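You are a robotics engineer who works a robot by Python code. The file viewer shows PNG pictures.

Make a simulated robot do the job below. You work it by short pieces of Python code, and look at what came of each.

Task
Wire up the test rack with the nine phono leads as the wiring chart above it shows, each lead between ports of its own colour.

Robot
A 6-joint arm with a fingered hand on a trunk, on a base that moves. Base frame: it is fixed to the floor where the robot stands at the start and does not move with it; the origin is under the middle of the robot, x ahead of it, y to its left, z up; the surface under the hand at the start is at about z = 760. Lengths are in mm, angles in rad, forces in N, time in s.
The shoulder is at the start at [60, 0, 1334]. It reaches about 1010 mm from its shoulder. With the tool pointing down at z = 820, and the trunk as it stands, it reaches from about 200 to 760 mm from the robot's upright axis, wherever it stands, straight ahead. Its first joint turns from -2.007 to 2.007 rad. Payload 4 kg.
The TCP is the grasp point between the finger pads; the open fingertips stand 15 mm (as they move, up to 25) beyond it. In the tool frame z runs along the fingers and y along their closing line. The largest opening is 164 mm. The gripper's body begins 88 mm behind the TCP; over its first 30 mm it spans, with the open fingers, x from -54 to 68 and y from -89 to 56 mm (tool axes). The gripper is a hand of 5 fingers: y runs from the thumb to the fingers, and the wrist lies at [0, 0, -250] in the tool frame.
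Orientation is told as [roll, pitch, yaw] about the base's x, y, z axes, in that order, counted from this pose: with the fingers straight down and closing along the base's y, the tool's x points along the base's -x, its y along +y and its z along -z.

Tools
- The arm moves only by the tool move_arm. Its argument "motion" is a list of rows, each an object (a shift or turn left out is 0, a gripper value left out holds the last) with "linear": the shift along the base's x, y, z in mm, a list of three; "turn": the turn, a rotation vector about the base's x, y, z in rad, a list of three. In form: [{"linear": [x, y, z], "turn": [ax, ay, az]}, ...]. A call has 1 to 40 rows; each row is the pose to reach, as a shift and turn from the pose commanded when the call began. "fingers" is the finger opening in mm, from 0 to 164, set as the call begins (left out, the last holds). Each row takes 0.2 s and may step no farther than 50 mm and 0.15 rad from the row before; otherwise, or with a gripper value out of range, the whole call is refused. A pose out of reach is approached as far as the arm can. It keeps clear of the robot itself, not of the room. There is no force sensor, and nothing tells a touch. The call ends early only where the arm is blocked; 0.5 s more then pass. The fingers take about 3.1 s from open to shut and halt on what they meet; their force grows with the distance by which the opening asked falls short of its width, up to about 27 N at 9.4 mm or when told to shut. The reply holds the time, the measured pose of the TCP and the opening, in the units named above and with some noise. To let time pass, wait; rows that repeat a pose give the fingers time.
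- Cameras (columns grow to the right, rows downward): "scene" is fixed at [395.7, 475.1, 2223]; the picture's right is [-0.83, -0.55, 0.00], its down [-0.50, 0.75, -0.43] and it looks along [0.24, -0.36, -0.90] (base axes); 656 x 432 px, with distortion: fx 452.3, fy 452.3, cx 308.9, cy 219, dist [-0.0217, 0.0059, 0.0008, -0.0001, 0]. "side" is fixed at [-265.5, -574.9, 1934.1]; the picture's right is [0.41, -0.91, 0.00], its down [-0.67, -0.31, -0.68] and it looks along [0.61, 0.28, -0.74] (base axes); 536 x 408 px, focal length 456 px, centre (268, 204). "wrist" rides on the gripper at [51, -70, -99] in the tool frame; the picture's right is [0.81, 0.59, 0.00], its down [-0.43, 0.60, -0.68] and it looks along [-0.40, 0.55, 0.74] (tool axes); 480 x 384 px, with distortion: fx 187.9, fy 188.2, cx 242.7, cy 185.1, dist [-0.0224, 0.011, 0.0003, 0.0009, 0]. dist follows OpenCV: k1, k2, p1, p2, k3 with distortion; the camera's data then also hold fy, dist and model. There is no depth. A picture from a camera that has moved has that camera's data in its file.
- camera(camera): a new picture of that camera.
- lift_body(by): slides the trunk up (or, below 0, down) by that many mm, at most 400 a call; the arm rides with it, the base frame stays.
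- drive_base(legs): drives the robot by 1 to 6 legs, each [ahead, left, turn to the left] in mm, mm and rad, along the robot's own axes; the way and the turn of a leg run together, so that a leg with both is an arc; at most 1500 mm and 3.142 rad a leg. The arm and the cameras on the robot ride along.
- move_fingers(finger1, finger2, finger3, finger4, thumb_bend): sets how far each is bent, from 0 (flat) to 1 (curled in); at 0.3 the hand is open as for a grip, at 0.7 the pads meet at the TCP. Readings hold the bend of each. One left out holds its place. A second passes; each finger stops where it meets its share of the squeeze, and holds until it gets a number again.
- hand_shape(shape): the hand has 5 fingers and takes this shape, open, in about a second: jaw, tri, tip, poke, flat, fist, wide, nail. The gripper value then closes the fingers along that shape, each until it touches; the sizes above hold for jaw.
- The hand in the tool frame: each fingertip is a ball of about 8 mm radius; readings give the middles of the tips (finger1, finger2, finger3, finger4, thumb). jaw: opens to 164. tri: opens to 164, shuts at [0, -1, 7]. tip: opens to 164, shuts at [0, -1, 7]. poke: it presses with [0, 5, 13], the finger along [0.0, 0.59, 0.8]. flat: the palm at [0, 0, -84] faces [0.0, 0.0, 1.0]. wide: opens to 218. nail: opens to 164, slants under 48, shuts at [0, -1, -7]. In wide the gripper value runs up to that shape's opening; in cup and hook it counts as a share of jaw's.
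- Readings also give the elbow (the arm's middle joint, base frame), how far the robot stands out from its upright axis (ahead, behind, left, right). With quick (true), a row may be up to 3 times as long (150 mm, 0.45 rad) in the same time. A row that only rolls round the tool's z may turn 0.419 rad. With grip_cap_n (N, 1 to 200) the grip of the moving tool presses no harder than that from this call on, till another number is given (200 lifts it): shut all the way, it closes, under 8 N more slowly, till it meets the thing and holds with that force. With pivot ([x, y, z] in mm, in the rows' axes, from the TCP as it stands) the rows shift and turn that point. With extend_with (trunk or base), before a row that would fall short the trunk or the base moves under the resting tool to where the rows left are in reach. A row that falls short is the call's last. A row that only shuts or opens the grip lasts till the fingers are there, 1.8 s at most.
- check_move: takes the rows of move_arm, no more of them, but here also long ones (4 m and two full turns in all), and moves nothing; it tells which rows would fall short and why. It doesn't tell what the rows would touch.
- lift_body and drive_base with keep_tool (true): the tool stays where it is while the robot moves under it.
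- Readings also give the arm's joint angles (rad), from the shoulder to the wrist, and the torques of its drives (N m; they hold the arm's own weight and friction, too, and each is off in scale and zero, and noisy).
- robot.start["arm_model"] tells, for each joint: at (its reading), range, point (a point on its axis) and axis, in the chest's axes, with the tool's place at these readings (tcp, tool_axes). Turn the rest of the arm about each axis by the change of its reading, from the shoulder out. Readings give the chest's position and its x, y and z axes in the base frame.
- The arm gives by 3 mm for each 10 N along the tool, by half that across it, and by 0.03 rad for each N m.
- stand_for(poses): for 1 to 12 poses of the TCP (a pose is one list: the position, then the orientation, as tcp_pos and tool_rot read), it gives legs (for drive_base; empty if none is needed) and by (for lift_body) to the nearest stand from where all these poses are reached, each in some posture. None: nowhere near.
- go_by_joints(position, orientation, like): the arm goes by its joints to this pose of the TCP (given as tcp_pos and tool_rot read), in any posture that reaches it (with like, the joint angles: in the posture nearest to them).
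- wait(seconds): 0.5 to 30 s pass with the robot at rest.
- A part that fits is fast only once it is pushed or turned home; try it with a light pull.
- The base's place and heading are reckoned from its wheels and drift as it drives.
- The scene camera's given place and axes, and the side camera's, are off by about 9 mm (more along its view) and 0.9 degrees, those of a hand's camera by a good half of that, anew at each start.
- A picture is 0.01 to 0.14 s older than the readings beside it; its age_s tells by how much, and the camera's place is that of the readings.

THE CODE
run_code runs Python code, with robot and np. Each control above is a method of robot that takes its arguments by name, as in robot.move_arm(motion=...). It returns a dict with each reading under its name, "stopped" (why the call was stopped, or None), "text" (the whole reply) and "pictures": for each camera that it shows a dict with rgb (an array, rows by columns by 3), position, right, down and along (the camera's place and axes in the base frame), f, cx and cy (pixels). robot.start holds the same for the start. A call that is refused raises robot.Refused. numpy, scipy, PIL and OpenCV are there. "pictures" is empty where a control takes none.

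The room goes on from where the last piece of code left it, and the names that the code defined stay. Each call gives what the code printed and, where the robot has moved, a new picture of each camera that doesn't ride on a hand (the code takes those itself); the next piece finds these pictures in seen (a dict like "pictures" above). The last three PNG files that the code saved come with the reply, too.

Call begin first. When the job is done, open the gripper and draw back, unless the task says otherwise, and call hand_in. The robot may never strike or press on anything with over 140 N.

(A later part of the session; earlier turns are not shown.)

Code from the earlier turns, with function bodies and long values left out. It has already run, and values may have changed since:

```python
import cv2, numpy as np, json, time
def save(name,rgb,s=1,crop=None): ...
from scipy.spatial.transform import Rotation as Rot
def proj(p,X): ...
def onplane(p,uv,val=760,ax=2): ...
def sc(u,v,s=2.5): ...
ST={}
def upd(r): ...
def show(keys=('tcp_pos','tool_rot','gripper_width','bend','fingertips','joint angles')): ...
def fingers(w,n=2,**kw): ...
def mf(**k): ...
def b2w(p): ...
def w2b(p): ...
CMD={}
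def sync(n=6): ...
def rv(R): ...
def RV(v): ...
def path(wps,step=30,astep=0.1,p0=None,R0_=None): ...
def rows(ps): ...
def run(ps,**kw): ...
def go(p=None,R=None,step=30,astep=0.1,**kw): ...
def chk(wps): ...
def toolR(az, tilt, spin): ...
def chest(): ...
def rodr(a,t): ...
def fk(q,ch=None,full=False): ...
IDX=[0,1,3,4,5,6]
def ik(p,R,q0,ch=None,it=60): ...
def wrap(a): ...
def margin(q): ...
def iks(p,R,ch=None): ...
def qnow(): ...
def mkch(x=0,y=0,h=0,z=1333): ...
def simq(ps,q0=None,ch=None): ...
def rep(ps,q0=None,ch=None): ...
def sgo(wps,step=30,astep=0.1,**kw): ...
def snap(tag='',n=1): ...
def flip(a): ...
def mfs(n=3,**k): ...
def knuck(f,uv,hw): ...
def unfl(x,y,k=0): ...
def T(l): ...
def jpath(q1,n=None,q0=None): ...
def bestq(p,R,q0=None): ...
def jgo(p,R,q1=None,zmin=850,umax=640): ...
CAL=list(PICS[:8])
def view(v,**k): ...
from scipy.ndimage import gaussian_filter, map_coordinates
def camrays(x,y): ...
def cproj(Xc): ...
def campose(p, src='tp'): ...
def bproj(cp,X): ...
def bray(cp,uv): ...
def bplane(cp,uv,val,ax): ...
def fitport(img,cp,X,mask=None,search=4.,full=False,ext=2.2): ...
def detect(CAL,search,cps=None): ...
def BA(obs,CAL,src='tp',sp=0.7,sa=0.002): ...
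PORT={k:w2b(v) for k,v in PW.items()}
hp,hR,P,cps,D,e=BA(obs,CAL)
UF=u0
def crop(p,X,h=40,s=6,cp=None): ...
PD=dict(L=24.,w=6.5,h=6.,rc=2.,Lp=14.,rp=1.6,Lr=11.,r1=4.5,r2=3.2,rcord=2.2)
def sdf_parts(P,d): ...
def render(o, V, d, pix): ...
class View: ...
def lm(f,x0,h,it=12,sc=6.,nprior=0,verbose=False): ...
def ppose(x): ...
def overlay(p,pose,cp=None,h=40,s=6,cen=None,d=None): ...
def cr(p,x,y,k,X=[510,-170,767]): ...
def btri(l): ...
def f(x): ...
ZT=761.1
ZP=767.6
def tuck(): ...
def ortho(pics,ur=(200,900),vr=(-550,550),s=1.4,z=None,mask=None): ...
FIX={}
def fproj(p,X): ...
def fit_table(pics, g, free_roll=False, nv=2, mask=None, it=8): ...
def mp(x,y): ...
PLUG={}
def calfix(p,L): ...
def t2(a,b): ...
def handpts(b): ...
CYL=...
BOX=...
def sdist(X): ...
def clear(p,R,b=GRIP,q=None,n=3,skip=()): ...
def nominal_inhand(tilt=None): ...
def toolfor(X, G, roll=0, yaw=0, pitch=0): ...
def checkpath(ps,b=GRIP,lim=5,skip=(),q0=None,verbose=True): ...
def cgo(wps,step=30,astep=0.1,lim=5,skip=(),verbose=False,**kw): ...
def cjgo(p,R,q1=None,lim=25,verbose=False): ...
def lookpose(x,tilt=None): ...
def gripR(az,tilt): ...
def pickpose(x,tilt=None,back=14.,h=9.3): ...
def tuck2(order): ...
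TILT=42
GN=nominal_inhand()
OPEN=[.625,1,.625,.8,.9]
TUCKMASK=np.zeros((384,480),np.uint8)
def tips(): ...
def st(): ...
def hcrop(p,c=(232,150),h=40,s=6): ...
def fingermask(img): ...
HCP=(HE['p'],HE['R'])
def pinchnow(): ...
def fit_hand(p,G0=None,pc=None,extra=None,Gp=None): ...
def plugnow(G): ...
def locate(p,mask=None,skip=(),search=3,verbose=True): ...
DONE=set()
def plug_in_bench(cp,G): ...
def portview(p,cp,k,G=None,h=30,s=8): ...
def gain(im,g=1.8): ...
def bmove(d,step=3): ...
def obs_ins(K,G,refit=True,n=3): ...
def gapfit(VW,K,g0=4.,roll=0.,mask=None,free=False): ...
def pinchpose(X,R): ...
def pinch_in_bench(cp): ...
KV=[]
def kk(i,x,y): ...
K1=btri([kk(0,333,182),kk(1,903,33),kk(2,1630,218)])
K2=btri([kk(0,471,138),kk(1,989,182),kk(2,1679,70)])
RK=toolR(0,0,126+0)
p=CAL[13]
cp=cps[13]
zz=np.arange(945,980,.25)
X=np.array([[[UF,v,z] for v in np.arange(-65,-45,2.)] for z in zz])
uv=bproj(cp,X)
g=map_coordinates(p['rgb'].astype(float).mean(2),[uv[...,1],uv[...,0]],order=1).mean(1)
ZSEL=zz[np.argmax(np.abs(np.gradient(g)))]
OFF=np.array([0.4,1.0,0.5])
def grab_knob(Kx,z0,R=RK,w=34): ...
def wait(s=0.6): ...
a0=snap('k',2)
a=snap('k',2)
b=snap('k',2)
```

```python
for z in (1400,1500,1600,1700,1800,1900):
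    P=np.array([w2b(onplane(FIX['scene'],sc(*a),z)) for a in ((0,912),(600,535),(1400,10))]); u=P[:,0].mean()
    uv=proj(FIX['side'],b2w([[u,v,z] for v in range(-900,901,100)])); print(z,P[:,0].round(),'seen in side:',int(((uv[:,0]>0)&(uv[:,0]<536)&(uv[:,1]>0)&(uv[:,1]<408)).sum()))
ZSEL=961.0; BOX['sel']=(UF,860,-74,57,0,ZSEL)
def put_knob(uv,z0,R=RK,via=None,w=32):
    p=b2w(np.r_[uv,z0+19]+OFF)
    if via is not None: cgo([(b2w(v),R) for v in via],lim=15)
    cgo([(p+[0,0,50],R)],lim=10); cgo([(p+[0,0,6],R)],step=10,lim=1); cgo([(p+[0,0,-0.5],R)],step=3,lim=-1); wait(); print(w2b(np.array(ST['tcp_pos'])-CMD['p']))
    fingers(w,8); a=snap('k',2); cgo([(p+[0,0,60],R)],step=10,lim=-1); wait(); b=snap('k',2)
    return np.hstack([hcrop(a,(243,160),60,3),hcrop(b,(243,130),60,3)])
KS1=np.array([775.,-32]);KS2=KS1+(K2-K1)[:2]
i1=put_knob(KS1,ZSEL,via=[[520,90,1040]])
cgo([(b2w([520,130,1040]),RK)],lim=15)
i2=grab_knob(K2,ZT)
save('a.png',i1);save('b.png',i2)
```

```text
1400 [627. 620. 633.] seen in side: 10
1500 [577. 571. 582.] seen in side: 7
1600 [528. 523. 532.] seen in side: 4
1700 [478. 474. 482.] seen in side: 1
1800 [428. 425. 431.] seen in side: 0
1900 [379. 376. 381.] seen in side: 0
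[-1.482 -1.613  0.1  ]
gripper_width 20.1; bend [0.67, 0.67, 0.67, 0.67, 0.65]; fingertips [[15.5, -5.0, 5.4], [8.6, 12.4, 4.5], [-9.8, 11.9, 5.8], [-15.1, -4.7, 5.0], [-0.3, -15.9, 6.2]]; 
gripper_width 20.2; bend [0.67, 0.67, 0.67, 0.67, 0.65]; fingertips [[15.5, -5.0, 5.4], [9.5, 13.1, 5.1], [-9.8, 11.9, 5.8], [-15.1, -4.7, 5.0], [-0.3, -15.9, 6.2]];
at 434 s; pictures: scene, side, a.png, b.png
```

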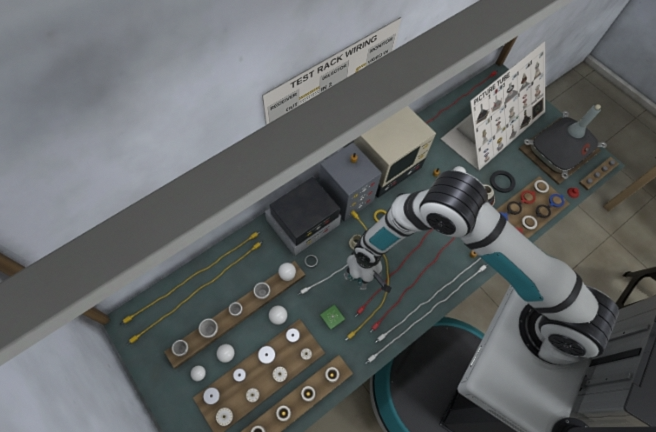

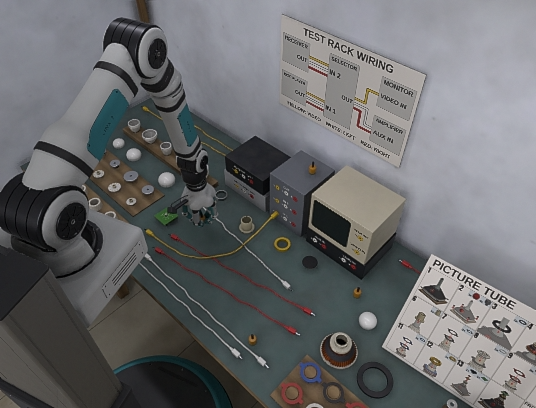

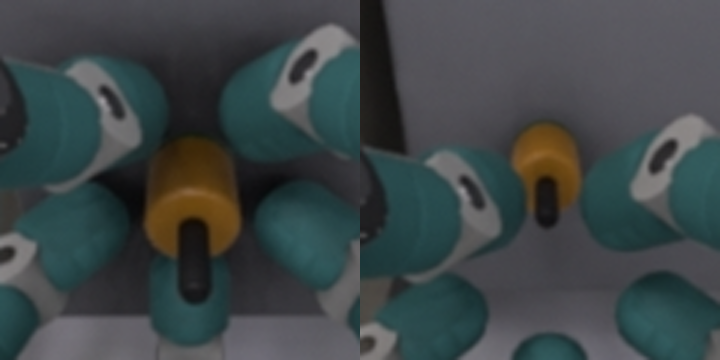

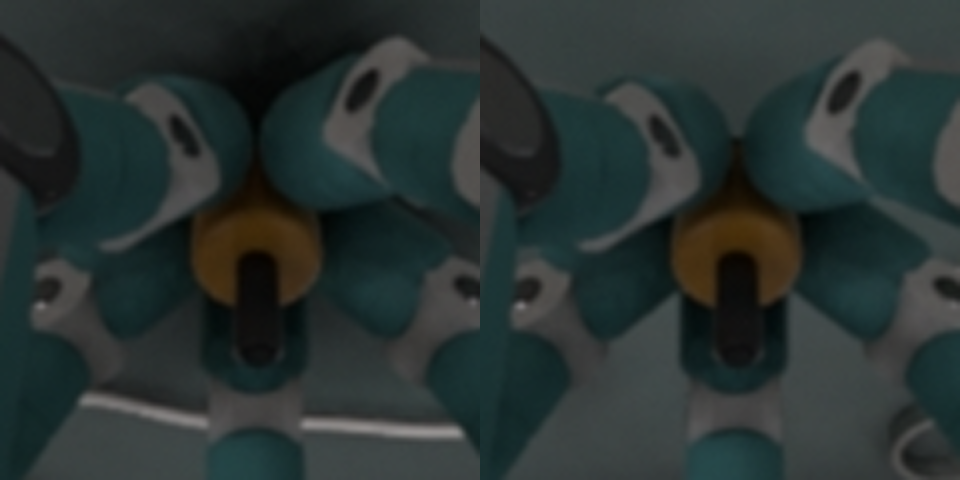

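```python
BOX['beam']=(370,620,-2000,2000,1700,2000)
CYL['k1top']=(*KS1,11,ZSEL+43)
i1=put_knob(KS2,ZSEL,via=[[520,130,1040]])
CYL['k2top']=(*KS2,11,ZSEL+43)
cgo([(b2w([520,50,1040]),RK)],lim=10); cgo([(b2w([500,20,950]),toolR(0,0,200))])
fingers(82,10,grip_cap_n=200)
def tuckD():
    mfs(finger1=.5,finger2=.5,finger3=.5,finger4=.5,thumb_bend=.5)
    for k,b in [('finger2',1.),('thumb_bend',1.),('finger4',.85)]: mfs(n=4,**{k:b})
    mfs(finger1=.63,finger3=.63); show(('bend','fingertips'))
tuckD()
def negq(p,R):
    s=[q for q in iks(p,R) if q[5]<0]; return s[0]
HOME=(b2w([520,0,950]),gripR(0,TILT))
cjgo(*HOME,negq(*HOME))
def look(name,g=None,tilt=None,up=80):
    g=PLUG[name] if g is None else g
    p,R=lookpose(g,tilt); cjgo(p+[0,0,up],R,lim=15); cgo([(p,R)],lim=10); wait()
    a=snap('look',4); x,rms,im=fit_table([a],g); x,rms,im=fit_table([a],x); print(name,x,np.degrees(x[2]),'was',g,rms); PLUG[name]=x
    return a,im[0]
a,im=look('y1a')
save('a.png',i1);save('b.png',np.hstack([a['rgb'],cv2.resize(im,(384,384))]),1.5)
```

```text
[-1.504 -1.175 -0.3  ]
bend [0.63, 1.0, 0.63, 0.79, 0.89]; fingertips [[20.6, -7.1, 6.8], [-14.2, -14.5, -50.9], [-14.2, 18.7, 6.8], [5.9, 2.9, -9.1], [0.2, 20.2, -24.1]]; 
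Traceback (most recent call last):
  File "code47", line 20, in look
    a=snap('look',4); x,rms,im=fit_table([a],g); x,rms,im=fit_table([a],x); print(name,x,np.degrees(x[2]),'was',g,rms); PLUG[name]=x
                                                          ~~~~~~~~~^^^^^^^
  File "code22", line 15, in fit_table
    x0,rms,H=lm(lambda x:np.concatenate([v.res(mk(x),PD).ravel() for v in Vs]),x0,[.3,.3,.02],it=it)
             ~~^^^^^^^^^^^^^^^^^^^^^^^^^^^^^^^^^^^^^^^^^^^^^^^^^^^^^^^^^^^^^^^^^^^^^^^^^^^^^^^^^^^^^
  File "code19", line 59, in lm
    e=f(x);c=cost(e)
  File "code22", line 15, in <lambda>
    x0,rms,H=lm(lambda x:np.concatenate([v.res(mk(x),PD).ravel() for v in Vs]),x0,[.3,.3,.02],it=it)
                         ~~~~~~~~~~~~~~^^^^^^^^^^^^^^^^^^^^^^^^^^^^^^^^^^^^^^^
ValueError: need at least one array to concatenate
at 479 s; pictures: scene, side
```

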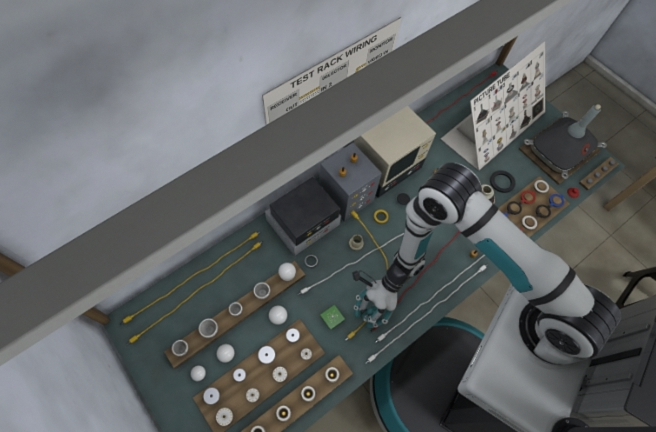

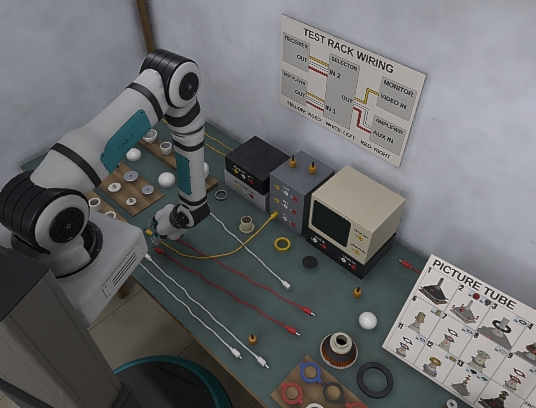

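```python
def colmap(img,col):
    a=img.astype(np.float32)+1;R,G_,B_=a[...,0],a[...,1],a[...,2]
    if col=='y': return np.clip(((R-B_)/(R+B_)-0.1)/0.25,0,1)*np.clip((G_/R-0.55)/0.15,0,1)
    if col=='r': return np.clip(((R-G_)/(R+G_)-0.1)/0.2,0,1)
    bg=np.median(a[:150].mean(2)); return np.clip((a.min(2)/bg-1.15)/0.3,0,1)*np.clip((0.2-np.abs(R-B_)/(R+B_))/0.08,0,1)
def coarse(p,g,col,rng=35,arng=40,z=None):
    cp=campose(p); m=colmap(p['rgb'],col).astype(np.float32); ok=(1-TUCKMASK).astype(np.float32)
    n=rng+45; du=np.arange(-n,n+1.); best=(-1e9,)
    T=np.zeros((25,75),np.float32)-0.7; xs=np.arange(75)-50; ys=np.arange(25)-12
    T[np.ix_(np.abs(ys)<=7,np.abs(xs)<=12)]=1; T[np.ix_(np.abs(ys)<=4,(xs<-12)&(xs>-24))]=1; T[np.ix_(np.abs(ys)<=2,(xs<=-24))]=1; T[np.ix_(np.abs(ys)<=2,(xs>13))]=-0.2; T[np.ix_(np.abs(ys)>2,xs<-30)]=0
    for da in np.arange(-arng,arng+1,4):
        a=g[2]+np.radians(da); e=np.array([np.cos(a),np.sin(a)]);l=np.array([-e[1],e[0]])
        XY=np.array(g[:2])+du[None,:,None]*e+du[:,None,None]*l; X=np.concatenate([XY,np.full(XY.shape[:2]+(1,),z or ZP)],-1); uv=bproj(cp,X).astype(np.float32)
        I=cv2.remap(m*ok,uv[...,0],uv[...,1],cv2.INTER_LINEAR); S=cv2.matchTemplate(I,T,cv2.TM_CCORR); i,j=np.unravel_index(S.argmax(),S.shape)
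        if S[i,j]>best[0]: best=(S[i,j],*XY[i+12,j+50],a)
    return np.array(best[1:]),best[0]
def look_here(name,g=None,**k):
    g=PLUG[name] if g is None else g
    a=snap('look',4); x0,s=coarse(a,g,name[0],**k); print('coarse',x0,round(float(s)))
    try:
        x,rms,im=fit_table([a],x0,mask=TUCKMASK*0); print(name,x,np.degrees(x[2]).round(1),'was',g,round(rms,1)); PLUG[name]=x; im=im[0]
    except Exception as e: print('fit failed',e); im=np.zeros((300,300,3),np.uint8)
    return np.hstack([a['rgb'],cv2.resize(gain(im,1.3),(384,384))])
def look(name,g=None,tilt=None,up=80,**k):
    g=PLUG[name] if g is None else g
    p,R=lookpose(g,tilt); cjgo(p+[0,0,up],R,lim=15); cgo([(p,R)],lim=10); wait()
    return look_here(name,g,**k)
def lookpose(x,tilt=None):
    p,R=pickpose(x,tilt); return p+b2w([-70*np.cos(x[2]),-70*np.sin(x[2]),45]),R
save('b.png',look_here('y1a'),1.3)
p,R=pickpose(PLUG['y1a']); print(clear(p,R,OPEN),iks(p,R))
```

```text
coarse [357.558 296.481   2.021] 333
y1a [358.972 291.417   1.636] 93.7 was [358.548 303.624   1.742] 6.1
[(-0.2, 'table', 17), (2.1, 'pcb', 10), (65.2, 'board3', 61)] [array([ 0.015,  1.36 ,  0.   ,  1.94 , -1.162, -0.785, -2.73 ]), array([0.015, 1.36 , 0.   , 1.94 , 1.979, 0.785, 0.412])]
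at 479 s; pictures: b.png
```

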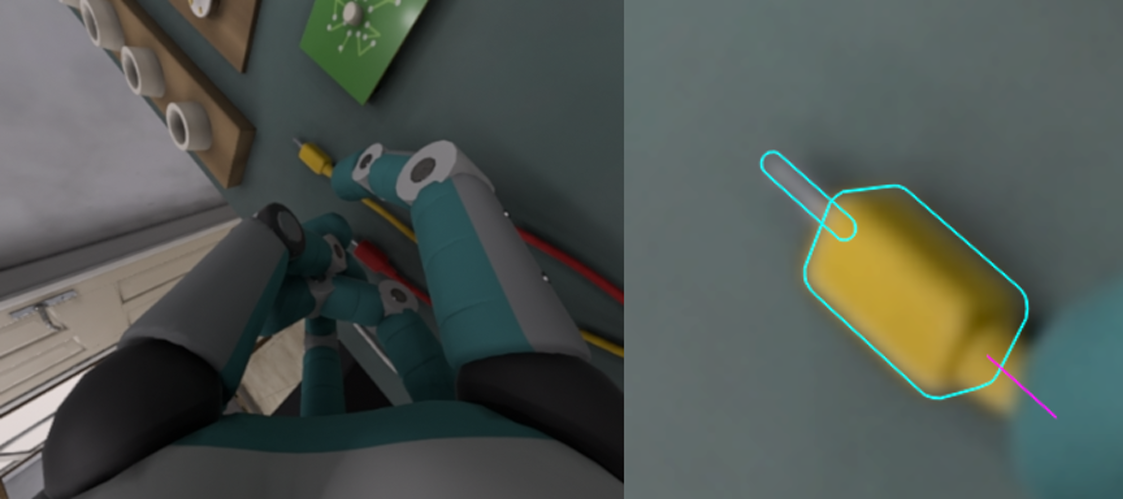

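```python
def fit_hand(p,G0=None,pc=None,extra=None,Gp=None,ztip=-0.3,verbose=True):
    Gp=Gp or GN; G0=G0 or (GN[0]+GN[1]@[2.5,0,0],GN[1]); m=fingermask(p['rgb'])
    if extra is not None: m=m|extra
    pc=pinchnow() if pc is None else pc
    G=G0
    def mk(x,G): return G[0]+G[1]@x[:3]+G[1]@(np.eye(3)-RV(x[3:]))@[-12,0,0],G[1]@RV(x[3:])
    for pad in (5,3):
        v=View(p['rgb'],HCP,G,m,pad=pad)
        def f(x):
            g=mk(x,G); c=(pc-g[0])@g[1]; a=rv(Gp[1].T@g[1]); z=((g[0]-Gp[0])@Gp[1])[2]
            return np.r_[v.res(g,PD).ravel(),14*np.r_[(c-[-15,0,2.8])/[3,.6,2.0],a/np.radians([5,2,3]),(z-ztip)/0.4]]
        x,rms,H=lm(f,np.zeros(6),[.25]*3+[.03,.015,.015],nprior=7,it=10); G=mk(x,G)
    c=(pc-G[0])@G[1]
    if verbose: print('inhand: pinch at',c.round(2),'rpy',np.degrees(rv(Gp[1].T@G[1])).round(1),'tip',((G[0]+G[1][:,0]*PD['Lp']-GN[0])@GN[1]).round(2),'px',bproj(HCP,G[0]+G[1][:,0]*PD['Lp']).round(2),'rms %.1f'%rms)
    return G
def hview(a,G,g=1.3): return gain(overlay(a,G,HCP,h=24,s=8,cen=GN[0]+GN[1]@[4,0,0]),g)
def pick(name,tilt=None,dz=0.7,lift=25,lim=-3,skip=()):
    global GN
    GN=nominal_inhand(tilt)
    x=PLUG[name]; p,R=pickpose(x,tilt); p=p+b2w([0.3,0.7,0])
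    if abs(ST['bend'][0]-.63)>.011: mf(finger1=.63,finger3=.63)
    cgo([(p+[0,0,22],R)],step=20,lim=4,skip=skip); cgo([(p+[0,0,dz],R)],step=7,lim=lim,skip=skip); wait(); st(); print(tips().round(1).tolist())
    for b in (.66,.68,.73): mf(finger1=b,finger3=b)
    st(); a=snap('g',3)
    cgo([(p+[0,0,lift],R)],step=8,lim=lim,skip=skip); wait(); st(); b=snap('h',3)
    G=fit_hand(b); return G,np.hstack([hview(a,G),hview(b,G)])
G,im=pick('y1a'); save('a.png',im,1.3)
```

```text
bend [0.63, 1.0, 0.63, 0.8, 0.91] f1,f3 [21.1, -6.4, 6.3] [-14.2, 18.7, 6.8] err [-0.1  1.4 -0.2] [3. 4. 4.]
[[380.2, 290.8, 769.6], [336.9, 288.5, 769.7]]
bend [0.68, 1.0, 0.68, 0.8, 0.91] f1,f3 [11.5, -5.7, 7.1] [-8.8, 9.4, 8.2] err [-2.4 -1.  -2. ] [3. 4. 4.]
bend [0.68, 1.0, 0.68, 0.8, 0.91] f1,f3 [11.5, -5.7, 7.1] [-8.8, 9.4, 8.2] err [ 0.2 -0.1 -1.3] [5. 3. 3.]
inhand: pinch at [-16.68  -0.11   3.8 ] rpy [0.3 1.1 3.2] tip [18.97  1.81 -0.44] px [223.   141.41] rms 3.9
at 487 s; pictures: scene, side, a.png
```

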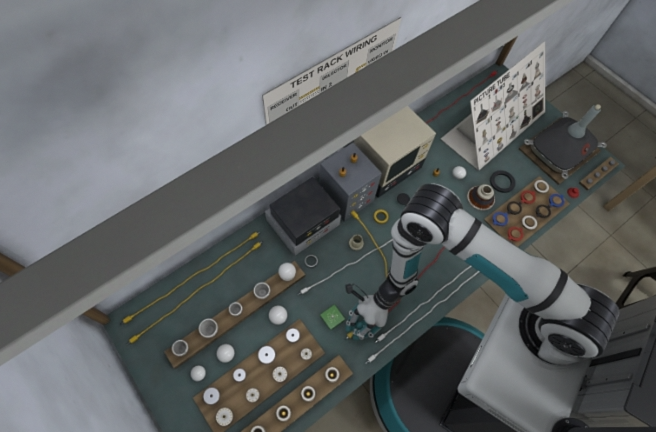

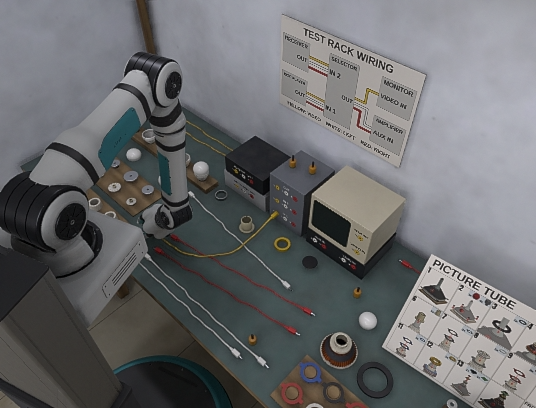

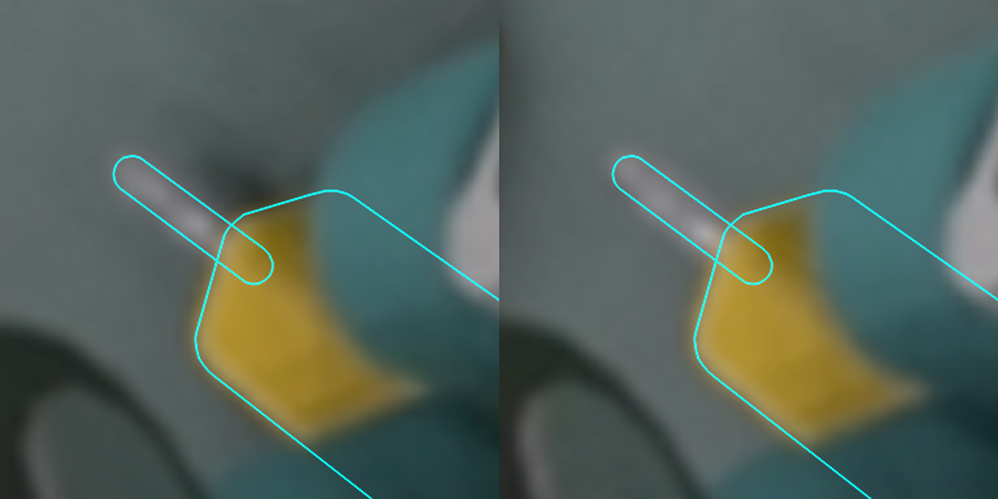

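```python
def discmask(cp,K,r=10.5):
    m=np.zeros((384,480),np.uint8); th=np.linspace(0,2*np.pi,24)
    cv2.fillPoly(m,[np.round(bproj(cp,PORT[K]+np.c_[0*th,np.cos(th),np.sin(th)]*r)).astype(np.int32)],1); return m
def bodyshift(a,ref,G):
    # 2D shift of the plug's front corner region between two pictures (px), by normalised correlation
    c=bproj(HCP,G[0]+G[1]@[-4,0,5]); x,y=int(c[0]),int(c[1]); s=4
    f=lambda im:cv2.resize(im.astype(np.float32),None,fx=s,fy=s,interpolation=cv2.INTER_CUBIC)
    T=f(ref['rgb'][y-5:y+7,x-6:x+4]);I=f(a['rgb'][y-11:y+13,x-12:x+10]); S=cv2.matchTemplate(I,T,cv2.TM_CCOEFF_NORMED); i,j=np.unravel_index(S.argmax(),S.shape)
    return np.array([j/s-6,i/s-6]),float(S.max())
def align(K,G,roll=0,pre=16):
    cgo([toolfor(PORT[K]+[-PD['Lp']-pre,0.8,0.3],G,roll)],step=12,lim=2); wait(1)
    a=snap('ins',4); cp=locate(a); G=fit_hand(a,G,extra=discmask(cp,K))
    P=plug_in_bench(cp,G); e=P[0]+P[1][:,0]*PD['Lp']-PORT[K]; ax=P[1][:,0]; print('tip',e,'axis',ax)
    ims=[gain(portview(a,cp,K,G,h=24,s=8),1.6)]
    # turn the axis straight about the tip, and come to 5 mm
    Q=RV(b2w(np.cross(ax,[1,0,0]))); tipw=CMD['p']+CMD['R']@(G[0]+G[1][:,0]*PD['Lp'])
    go(tipw+Q@(CMD['p']-tipw)+b2w([-5,0,0]-e),Q@CMD['R'],step=5); wait()
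    b=snap('ins',3); cp=locate(b,skip=(K,),search=0,verbose=False); P=plug_in_bench(cp,G); e=P[0]+P[1][:,0]*PD['Lp']-PORT[K]; print('tip',e,'shift',bodyshift(b,a,G))
    ims.append(gain(portview(b,cp,K,G,h=24,s=8),1.6))
    bmove([-1.5,0,0]-e); return G,b,ims
def start_pin(K,G,ref,ims,depths=(3,3,3)):
    t0=np.array(ST['joint torques'])
    for d in depths:
        bmove([d,0,0],step=1.5); wait(); b=snap('ins',3); cp=locate(b,skip=(K,),search=0,verbose=False); P=plug_in_bench(cp,G); e=P[0]+P[1][:,0]*PD['Lp']-PORT[K]
        sh=bodyshift(b,ref,G); print('tip',e.round(2),'shift',sh[0],round(sh[1],2),'dtorque',(np.array(ST['joint torques'])-t0)[[1,3,5]].round(2))
        ims.append(gain(portview(b,cp,K,G,h=24,s=8),1.6))
        if np.linalg.norm(sh[0])>2.9: break
    return ims
K='dV'
cgo([toolfor([400,300,850],G,0,80),toolfor([480,285,870],G,0,50),toolfor([570,240,860],G,0,15),toolfor(PORT[K]+[-55,0,35],G)],verbose=True)
G,ref,ims=align(K,G)
ims=start_pin(K,G,ref,ims); save('a.png',np.hstack(ims))
```

```text
path 19 clear (38.2, 'pcb', 15, 0) margin 0.28 step 0.12 err 0.0000 [-0.17  1.21  1.81  0.64 -0.65 -2.62]
loc [-0.27 -0.55  0.52] [ 2.   2.5 -0.8] [('dR', 0.04), ('rV', 0.06), ('rL', 0.07)]
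inhand: pinch at [-17.    -0.38   3.77] rpy [-1.   0.6  3. ] tip [19.32  1.94 -0.22] px [222.45 141.36] rms 4.3
tip [-15.595  -0.417   0.28 ] axis [ 1.    -0.003  0.005]
tip [-5.405  1.175 -0.263] shift (array([0., 0.]), 0.978239119052887)
tip [ 1.28 -0.85  0.35] shift [0.5  0.25] 0.99 dtorque [ 0.21 -0.83 -0.19]
tip [ 2.43 -0.9   0.29] shift [2. 1.] 1.0 dtorque [-1.25 -2.1  -0.72]
tip [ 3.72 -0.84 -0.05] shift [3.5 2. ] 0.99 dtorque [-2.37 -4.58 -1.27]
at 501 s; pictures: scene, side, a.png
```

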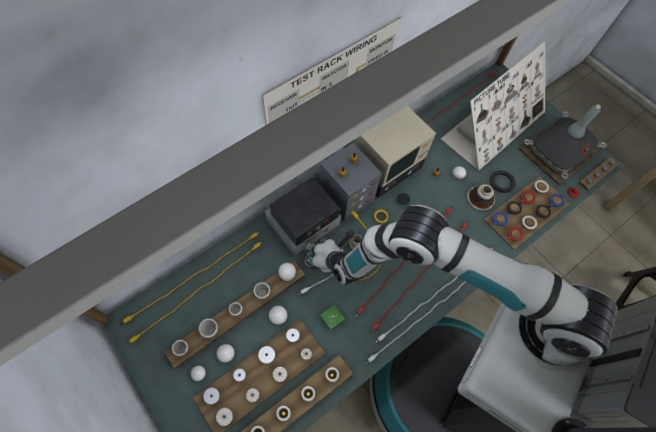

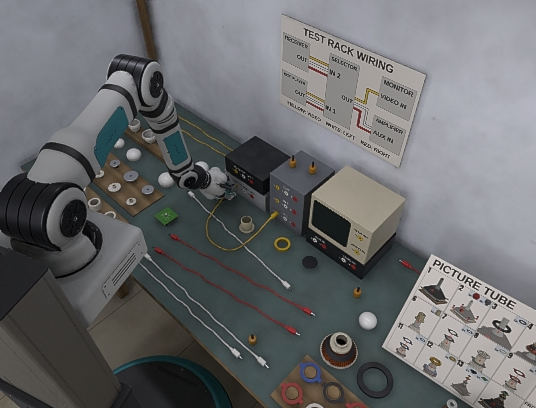

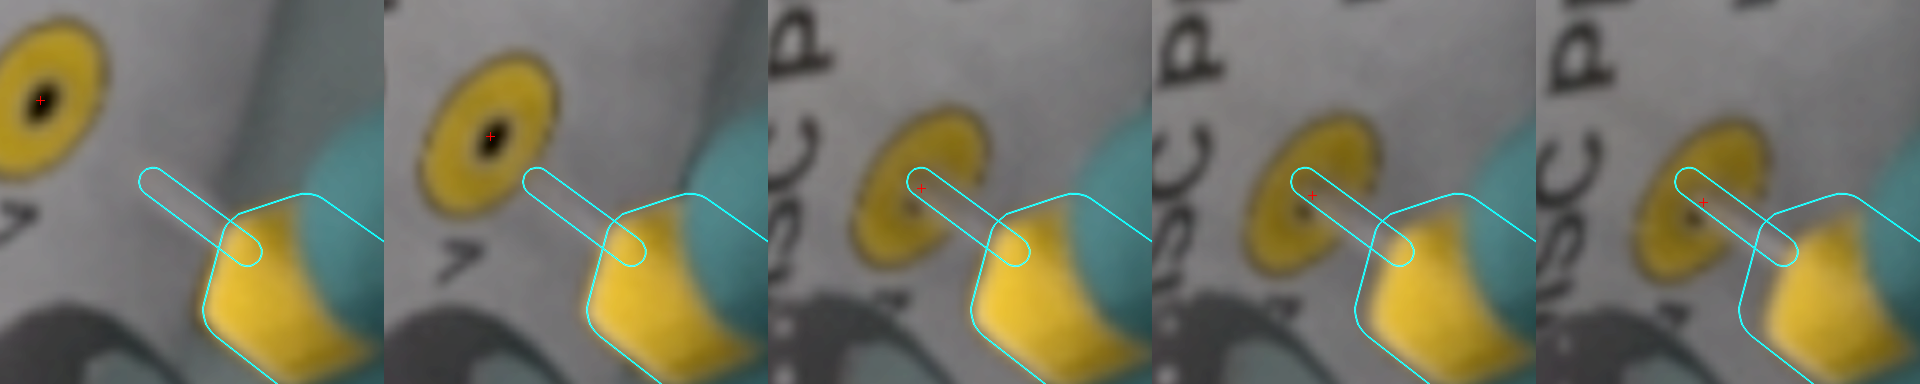

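```python
def tiperr(K,G,n=3):
    b=snap('ins',n); cp=locate(b,skip=(K,),search=0,verbose=False); P=plug_in_bench(cp,G); return P[0]+P[1][:,0]*PD['Lp']-PORT[K],b,cp
def servo(K,G,dist=1.5,tol=0.25,bias=(0,0),n=7):
    for i in range(n):
        e,b,cp=tiperr(K,G); e=e-[-dist,*bias]; print('  servo',e.round(2))
        if np.hypot(e[1],e[2])<tol and abs(e[0])<0.6: break
        bmove(-e*[.9,.65,.65]); wait()
    return b,cp
bmove([-14,0,0]); wait(1); a=snap('ins',4); cp=locate(a,skip=(K,)); print(bodyshift(a,ref,G)); G=fit_hand(a,G,extra=discmask(cp,K)); ims=[gain(portview(a,cp,K,G,h=24,s=8),1.6)]
b,cp=servo(K,G); ims.append(gain(portview(b,cp,K,G,h=24,s=8),1.6))
ims=start_pin(K,G,b,ims,depths=(2.5,2.5,3)); save('a.png',np.hstack(ims))
```

```text
loc [-0.36 -0.3   0.59] [2.  3.8 0.8] [('dR', 0.06), ('rV', 0.12), ('rL', 0.12)]
(array([1.  , 0.25]), 0.9974579215049744)
inhand: pinch at [-17.1   -0.04   4.05] rpy [-3.1  0.5  1.5] tip [18.98  1.23 -0.31] px [223.06 140.79] rms 4.4
  servo [-5.16 -1.36  0.34]
  servo [-0.9  -0.15  0.14]
  servo [-0.14 -0.49  0.05]
  servo [-0.22 -0.17 -0.02]
tip [ 1.04 -0.34 -0.09] shift [0. 0.] 1.0 dtorque [-0.14 -0.65 -0.12]
tip [ 3.37  0.12 -0.22] shift [0.75 0.25] 0.99 dtorque [-0.75 -0.79 -0.18]
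tip [ 5.51 -0.04 -0.04] shift [1.5  0.75] 0.99 dtorque [-1.44 -1.77 -0.6 ]
at 511 s; pictures: scene, side, a.png
```

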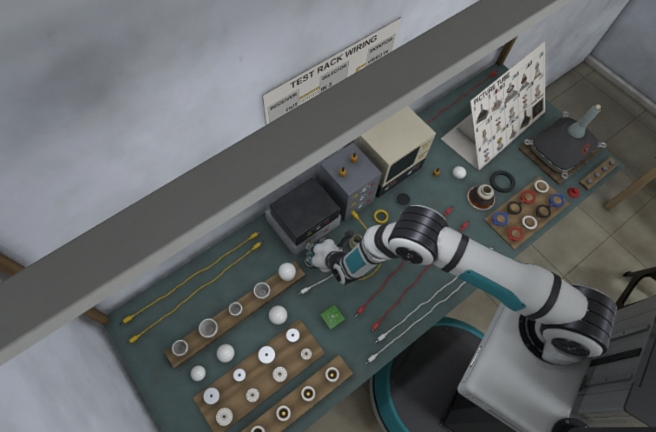

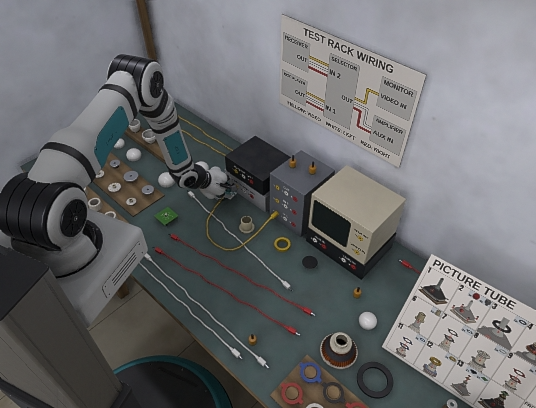

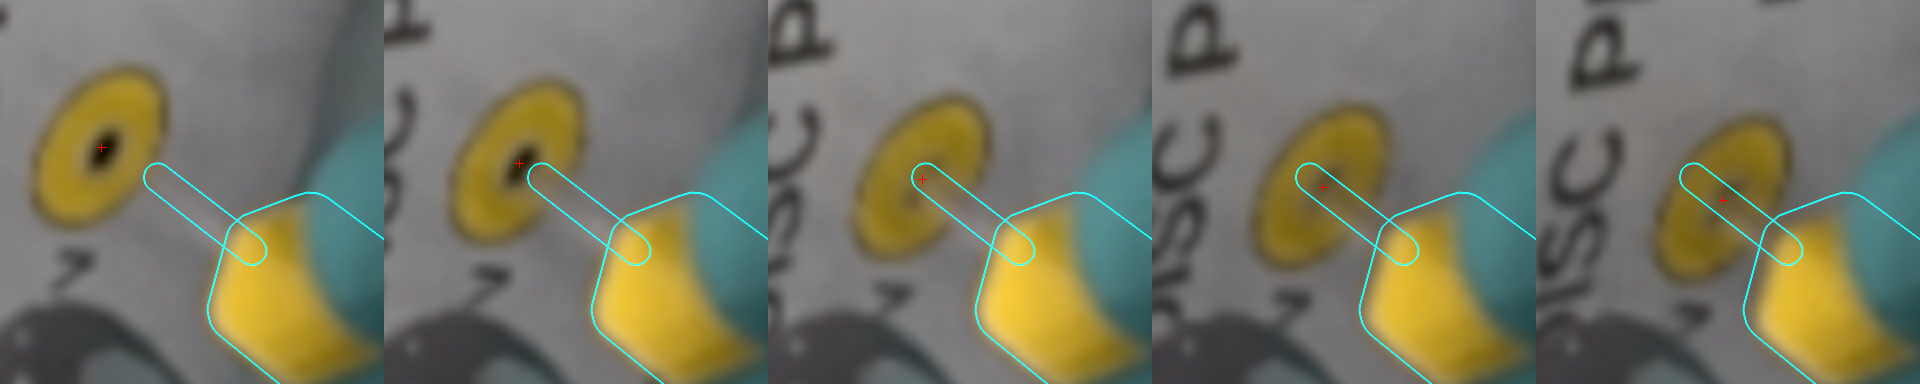

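```python
PC=np.array([1.5,2.3,7.5])
def seat(K,G,roll=0,gap=6.5,first=True):
    if first: bmove([-2.5,0,0]); mf(finger1=.64,finger3=.64)
    up=np.array([0,-np.sin(np.radians(roll)),np.cos(np.radians(roll))]); tgt=PORT[K]+[-(gap+24.4+7.5),0,0]+1.5*up
    def pc(): 
        a=snap('push',2); cp=locate(a,skip=(K,),search=0,verbose=False); return plug_in_bench(cp,(PC,np.eye(3)))[0],a,cp
    x,a,cp=pc(); bmove(tgt-x,step=5); wait(); x,a,cp=pc(); print('behind',(x-PORT[K]).round(1))
    ims=[gain(overlay(a,(PORT[K],Rot.from_euler('x',roll,degrees=True).as_matrix()),cp,h=28,s=7),1.4)]
    if np.linalg.norm((tgt-x)[1:])>0.8: bmove((tgt-x)*[0,.7,.7])
    mf(finger1=.70,finger3=.70); st(); t0=np.array(ST['joint torques']); p0=CMD['p'].copy()
    for i,d in enumerate([4,4,3,2,2,2,2]):
        bmove([d,0,0],step=1.5); wait(); x,a,cp=pc(); xf=pinch_in_bench(cp)-PORT[K]; dt=np.array(ST['joint torques'])-t0
        print('  push',(x-PORT[K]).round(1),'tips',xf.round(1),'dT',dt[[1,3,5]].round(1))
        if i>=2 and xf[0]>-28.5: break
    ims.append(gain(overlay(a,(PORT[K],Rot.from_euler('x',roll,degrees=True).as_matrix()),cp,h=28,s=7),1.4))
    go(CMD['p']+(p0-CMD['p'])*0.55,None,step=3); mf(finger1=.64,finger3=.64)
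    go(p0+b2w([-12,0,0]+16*up),None,step=6); go(p0+b2w([-35,0,0]+32*up),None,step=10); wait()
    a=snap('after',4); cp=locate(a,skip=(K,),verbose=False); Pg=gapfit([(a,cp)],K,1,roll); ims.append(gain(overlay(a,Pg,cp,h=28,s=7),1.4))
    return ims,Pg
ims=start_pin(K,G,b,[],depths=(2.5,2.5))
i2,Pg=seat(K,G); save('a.png',np.hstack(i2))
```

```text
tip [8.34 0.06 0.19] shift [2. 1.] 0.96 dtorque [ 0.13  0.42 -0.03]
tip [9.85 0.   0.16] shift [2. 1.] 0.93 dtorque [ 0.13 -0.84 -0.13]
behind [-38.5  -0.5   1.4]
bend [0.68, 1.0, 0.69, 0.81, 0.96] f1,f3 [9.5, -3.0, 8.0] [-4.1, 6.6, 8.2] err [-1.  -0.7 -0.5] [-3.  1.  5.]
  push [-37.1  -0.8   1.2] tips [-37.2  -1.    1.1] dT [-1.2 -2.2 -0.7]
  push [-34.7  -0.3   0.3] tips [-33.9  -0.6   2.7] dT [-2.4 -3.8 -1.4]
  push [-28.7  -0.1   2.1] tips [-30.6  -0.2   0.9] dT [ 1.  -1.3 -0.1]
  push [-29.5  -0.2   1.3] tips [-27.9  -0.8   3.1] dT [-2.9 -4.4 -1.4]
gap -0.10 roll 2.6 pitch -2.6 yaw -0.3 rms 3.4
at 529 s; pictures: scene, side, a.png
```

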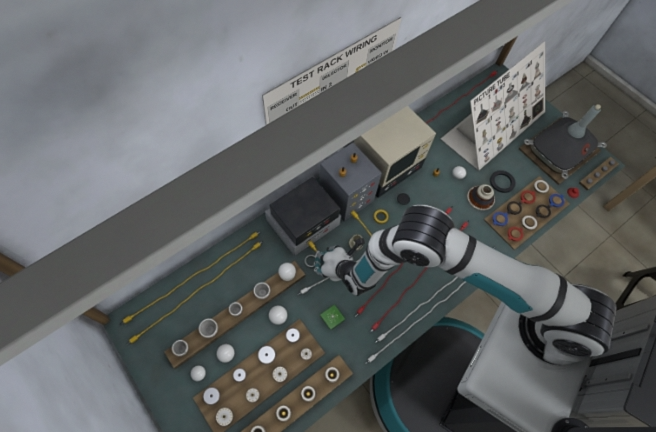

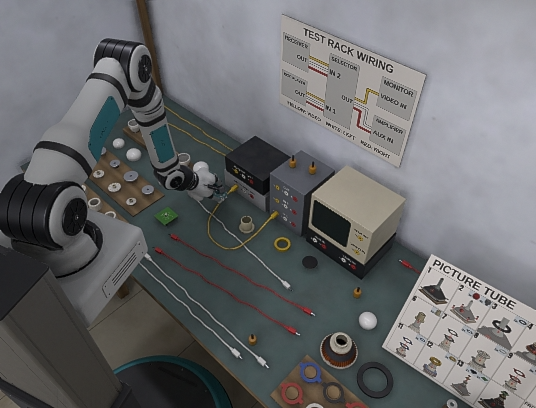

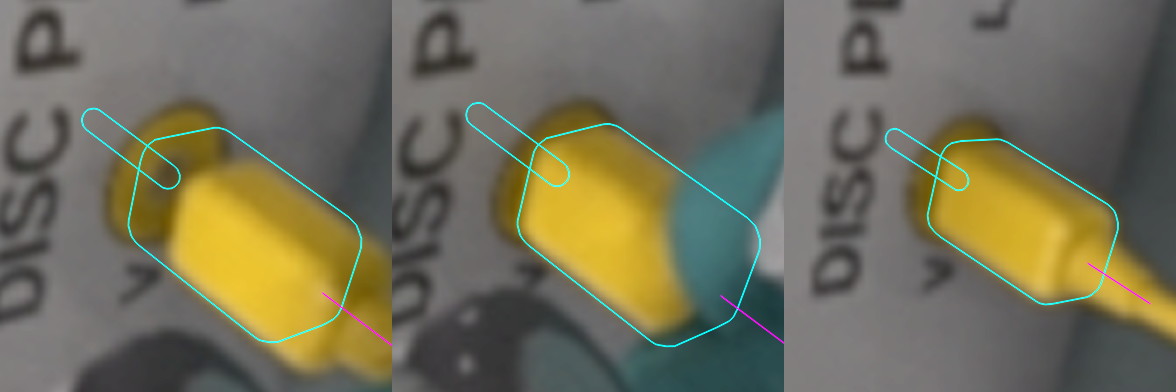

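```python
def done(K):
    DONE.add(K); v,z=PORT[K][1:]; BOX['p'+K]=(UF-24.5,UF,v-6.5,v+6.5,z-6.5,z+6.5); BOX['c'+K]=(UF-60,UF-24,v-3.5,v+3.5,z-6,z+3.5)
done('i1V');done('dV')
Gt=(GN[0]+GN[1]@[4,0,-0.3],GN[1])
for K in ('i1L','dL','i1R','dR'):
    for roll in (12,18,24,30):
        print(K,roll,[clear(*toolfor(PORT[K]+[d,0,0],Gt,roll),[.64,1,.64,.8,.9],n=3,skip=('sel','recv','disc pl','mon')) for d in (-4,-24)])
cgo([(CMD['p']+b2w([-30,0,70]),None)])
cjgo(*HOME,negq(*HOME))
save('b.png',look('w1b'),1.3)
```

```text
i1L 12 [[(1.2, 'pi1V', 52), (3.8, 'ci1V', 51), (22.8, 'yring', 14)], [(3.8, 'ci1V', 51), (14.0, 'pi1V', 53), (19.5, 'yring', 17)]]
i1L 18 [[(2.9, 'pi1V', 52), (6.4, 'ci1V', 51), (19.6, 'yring', 13)], [(6.4, 'ci1V', 51), (14.4, 'pi1V', 53), (17.3, 'yring', 16)]]
i1L 24 [[(4.9, 'pi1V', 52), (8.9, 'ci1V', 52), (16.1, 'yring', 13)], [(8.9, 'ci1V', 52), (15.1, 'yring', 16), (15.2, 'pi1V', 53)]]
i1L 30 [[(7.1, 'pi1V', 52), (11.1, 'ci1V', 52), (12.4, 'yring', 11)], [(11.1, 'ci1V', 53), (12.4, 'yring', 11), (16.1, 'pi1V', 53)]]
dL 12 [[(1.0, 'pdV', 52), (3.7, 'cdV', 51), (23.3, 'sleeve2', 5)], [(3.7, 'cdV', 51), (13.9, 'pdV', 53), (16.2, 'sleeve2', 5)]]
dL 18 [[(2.7, 'pdV', 52), (6.3, 'cdV', 51), (19.6, 'sleeve2', 4)], [(6.3, 'cdV', 51), (12.7, 'sleeve2', 5), (14.3, 'pdV', 53)]]
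dL 24 [[(4.7, 'pdV', 52), (8.7, 'cdV', 52), (15.7, 'sleeve2', 3)], [(8.7, 'cdV', 52), (10.3, 'sleeve2', 4), (15.1, 'pdV', 53)]]
dL 30 [[(6.9, 'pdV', 52), (10.8, 'sleeve2', 3), (11.0, 'cdV', 52)], [(7.7, 'sleeve2', 4), (10.9, 'cdV', 53), (16.0, 'pdV', 53)]]
i1R 12 [[(21.7, 'yring', 16), (30.0, 'ci1V', 45), (30.0, 'table', 17)], [(18.1, 'yring', 17), (30.0, 'table', 17), (30.6, 'ci1V', 46)]]
i1R 18 [[(19.5, 'yring', 15), (28.1, 'table', 17), (33.6, 'pi1V', 47)], [(16.2, 'yring', 17), (28.1, 'table', 17), (34.6, 'ci1V', 47)]]
i1R 24 [[(16.8, 'yring', 14), (26.2, 'table', 17), (36.7, 'pi1V', 49)], [(14.3, 'yring', 17), (26.2, 'table', 17), (38.3, 'ci1V', 47)]]
i1R 30 [[(13.5, 'yring', 11), (24.2, 'table', 11), (33.4, 'disc', 5)], [(12.3, 'yring', 11), (24.2, 'table', 11), (36.7, 'disc', 5)]]
dR 12 [[(3.8, 'sleeve2', 5), (26.2, 'table', 17), (29.7, 'cdV', 45)], [(-3.2, 'sleeve2', 8), (26.2, 'table', 17), (28.6, 'sleeve', 10)]]
dR 18 [[(-0.3, 'sleeve2', 5), (24.2, 'table', 17), (29.1, 'sleeve', 7)], [(-8.0, 'sleeve2', 7), (24.2, 'table', 17), (24.3, 'sleeve', 10)]]
dR 24 [[(-3.6, 'sleeve2', 4), (22.3, 'table', 17), (23.6, 'sleeve', 7)], [(-13.7, 'sleeve2', 7), (20.0, 'sleeve', 9), (22.3, 'table', 17)]]
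dR 30 [[(-8.4, 'sleeve2', 4), (17.6, 'sleeve', 5), (20.4, 'table', 11)], [(-18.6, 'sleeve2', 5), (15.3, 'sleeve', 9), (20.4, 'table', 11)]]
coarse [ 515.448 -167.39    -1.611] 456
w1b [ 514.861 -162.451   -1.68 ] -96.3 was [ 513.569 -164.313   -1.681] 3.7
at 538 s; pictures: scene, side, b.png
```

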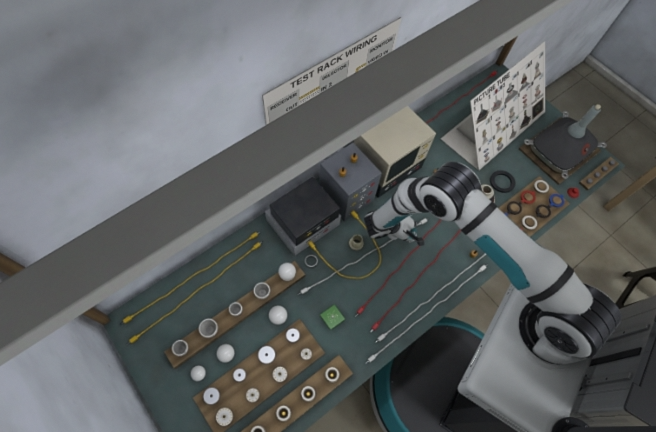

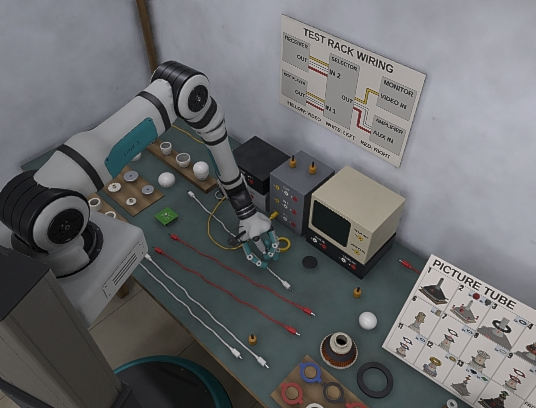

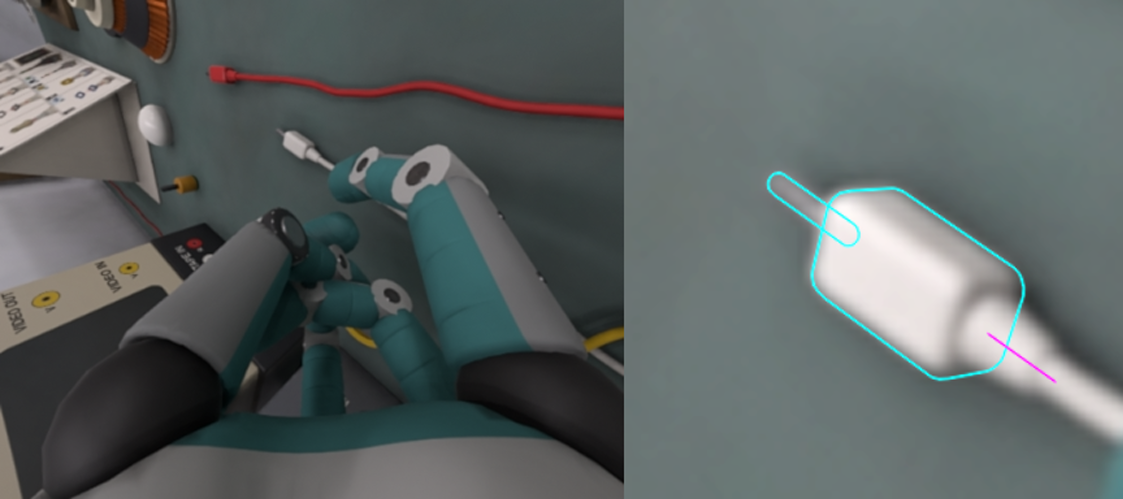

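```python
def align(K,G,roll=0,pre=16):
    cgo([toolfor(PORT[K]+[-PD['Lp']-pre,0.8,0.3],G,roll)],step=12,lim=1); wait(1)
    a=snap('ins',4); cp=locate(a,verbose=False); G=fit_hand(a,G,extra=discmask(cp,K))
    P=plug_in_bench(cp,G); e=P[0]+P[1][:,0]*PD['Lp']-PORT[K]; ax=P[1][:,0]; print('tip',e,'axis',ax)
    ims=[gain(portview(a,cp,K,G,h=24,s=8),1.6)]
    Q=RV(b2w(np.cross(ax,[1,0,0]))); tipw=CMD['p']+CMD['R']@(G[0]+G[1][:,0]*PD['Lp'])
    go(tipw+Q@(CMD['p']-tipw)+b2w([-4,0,0]-e*[1,.7,.7]),Q@CMD['R'],step=5); wait()
    b,cp=servo(K,G); print('shift',bodyshift(b,a,G)); ims.append(gain(portview(b,cp,K,G,h=24,s=8),1.6))
    return G,b,ims
G,im=pick('w1b',lift=12); save('b.png',im)
x,e=plugnow(G); print(x,e)
cgo([toolfor(x+[-12,-42,6],G,0,e[2])],step=10)
K='i1L';roll=18
cgo([toolfor([540,-170,815],G,0,-65),toolfor([590,-90,840],G,8,-30),toolfor(PORT[K]+[-55,-3,25],G,roll)],verbose=True)
G,ref,ims=align(K,G,roll)
ims=start_pin(K,G,ref,ims,depths=(2.5,2.5,3)); save('a.png',np.hstack(ims))
```

```text
bend [0.64, 1.0, 0.64, 0.82, 0.96] f1,f3 [19.6, -6.8, 6.9] [-10.7, 16.6, 7.1] err [-2.2 -2.1 -0.2] [-2.  5.  0.]
[[493.5, -158.8, 770.1], [531.6, -162.4, 769.1]]
bend [0.68, 1.0, 0.67, 0.82, 0.97] f1,f3 [9.7, -4.7, 6.6] [-9.2, 9.1, 8.5] err [-2.2 -2.1 -0.2] [-2.  5.  0.]
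bend [0.68, 1.0, 0.67, 0.82, 0.96] f1,f3 [9.7, -4.7, 6.6] [-8.0, 9.1, 6.9] err [-0.2 -1.5 -0.2] [-1.  2.  1.]
inhand: pinch at [-14.83   0.35   4.71] rpy [-2.2  1.5  1.3] tip [16.52  0.72 -0.88] px [225.92 141.82] rms 4.2
[ 513.968 -176.236  779.107] [ -2.19    1.567 -94.952]
path 19 clear (25.6, 'table', 53, 0) margin 0.34 step 0.14 err 0.0000 [ 0.57  1.24  1.89 -0.58 -0.8  -2.01]
inhand: pinch at [-15.12  -0.     4.9 ] rpy [-5.3 -0.5  2.5] tip [16.81  1.2  -0.14] px [224.83 142.35] rms 4.7
tip [-15.551  -0.273   1.055] axis [0.999 0.009 0.041]
  servo [-2.76  0.03  0.26]
  servo [-0.51  0.24  0.18]
  servo [0.34 0.23 0.11]
  servo [-0.15 -0.02  0.1 ]
shift (array([0., 0.]), 0.9956584572792053)
tip [ 1.1   0.56 -0.79] shift [0. 0.] 1.0 dtorque [-0.83  0.13 -0.03]
tip [ 3.14  0.41 -0.29] shift [0.25 0.25] 1.0 dtorque [-1.01 -0.6  -0.13]
tip [ 5.63  0.27 -0.07] shift [1.5  0.75] 0.99 dtorque [-1.55 -1.29 -0.4 ]
at 563 s; pictures: scene, side, b.png, a.png
```

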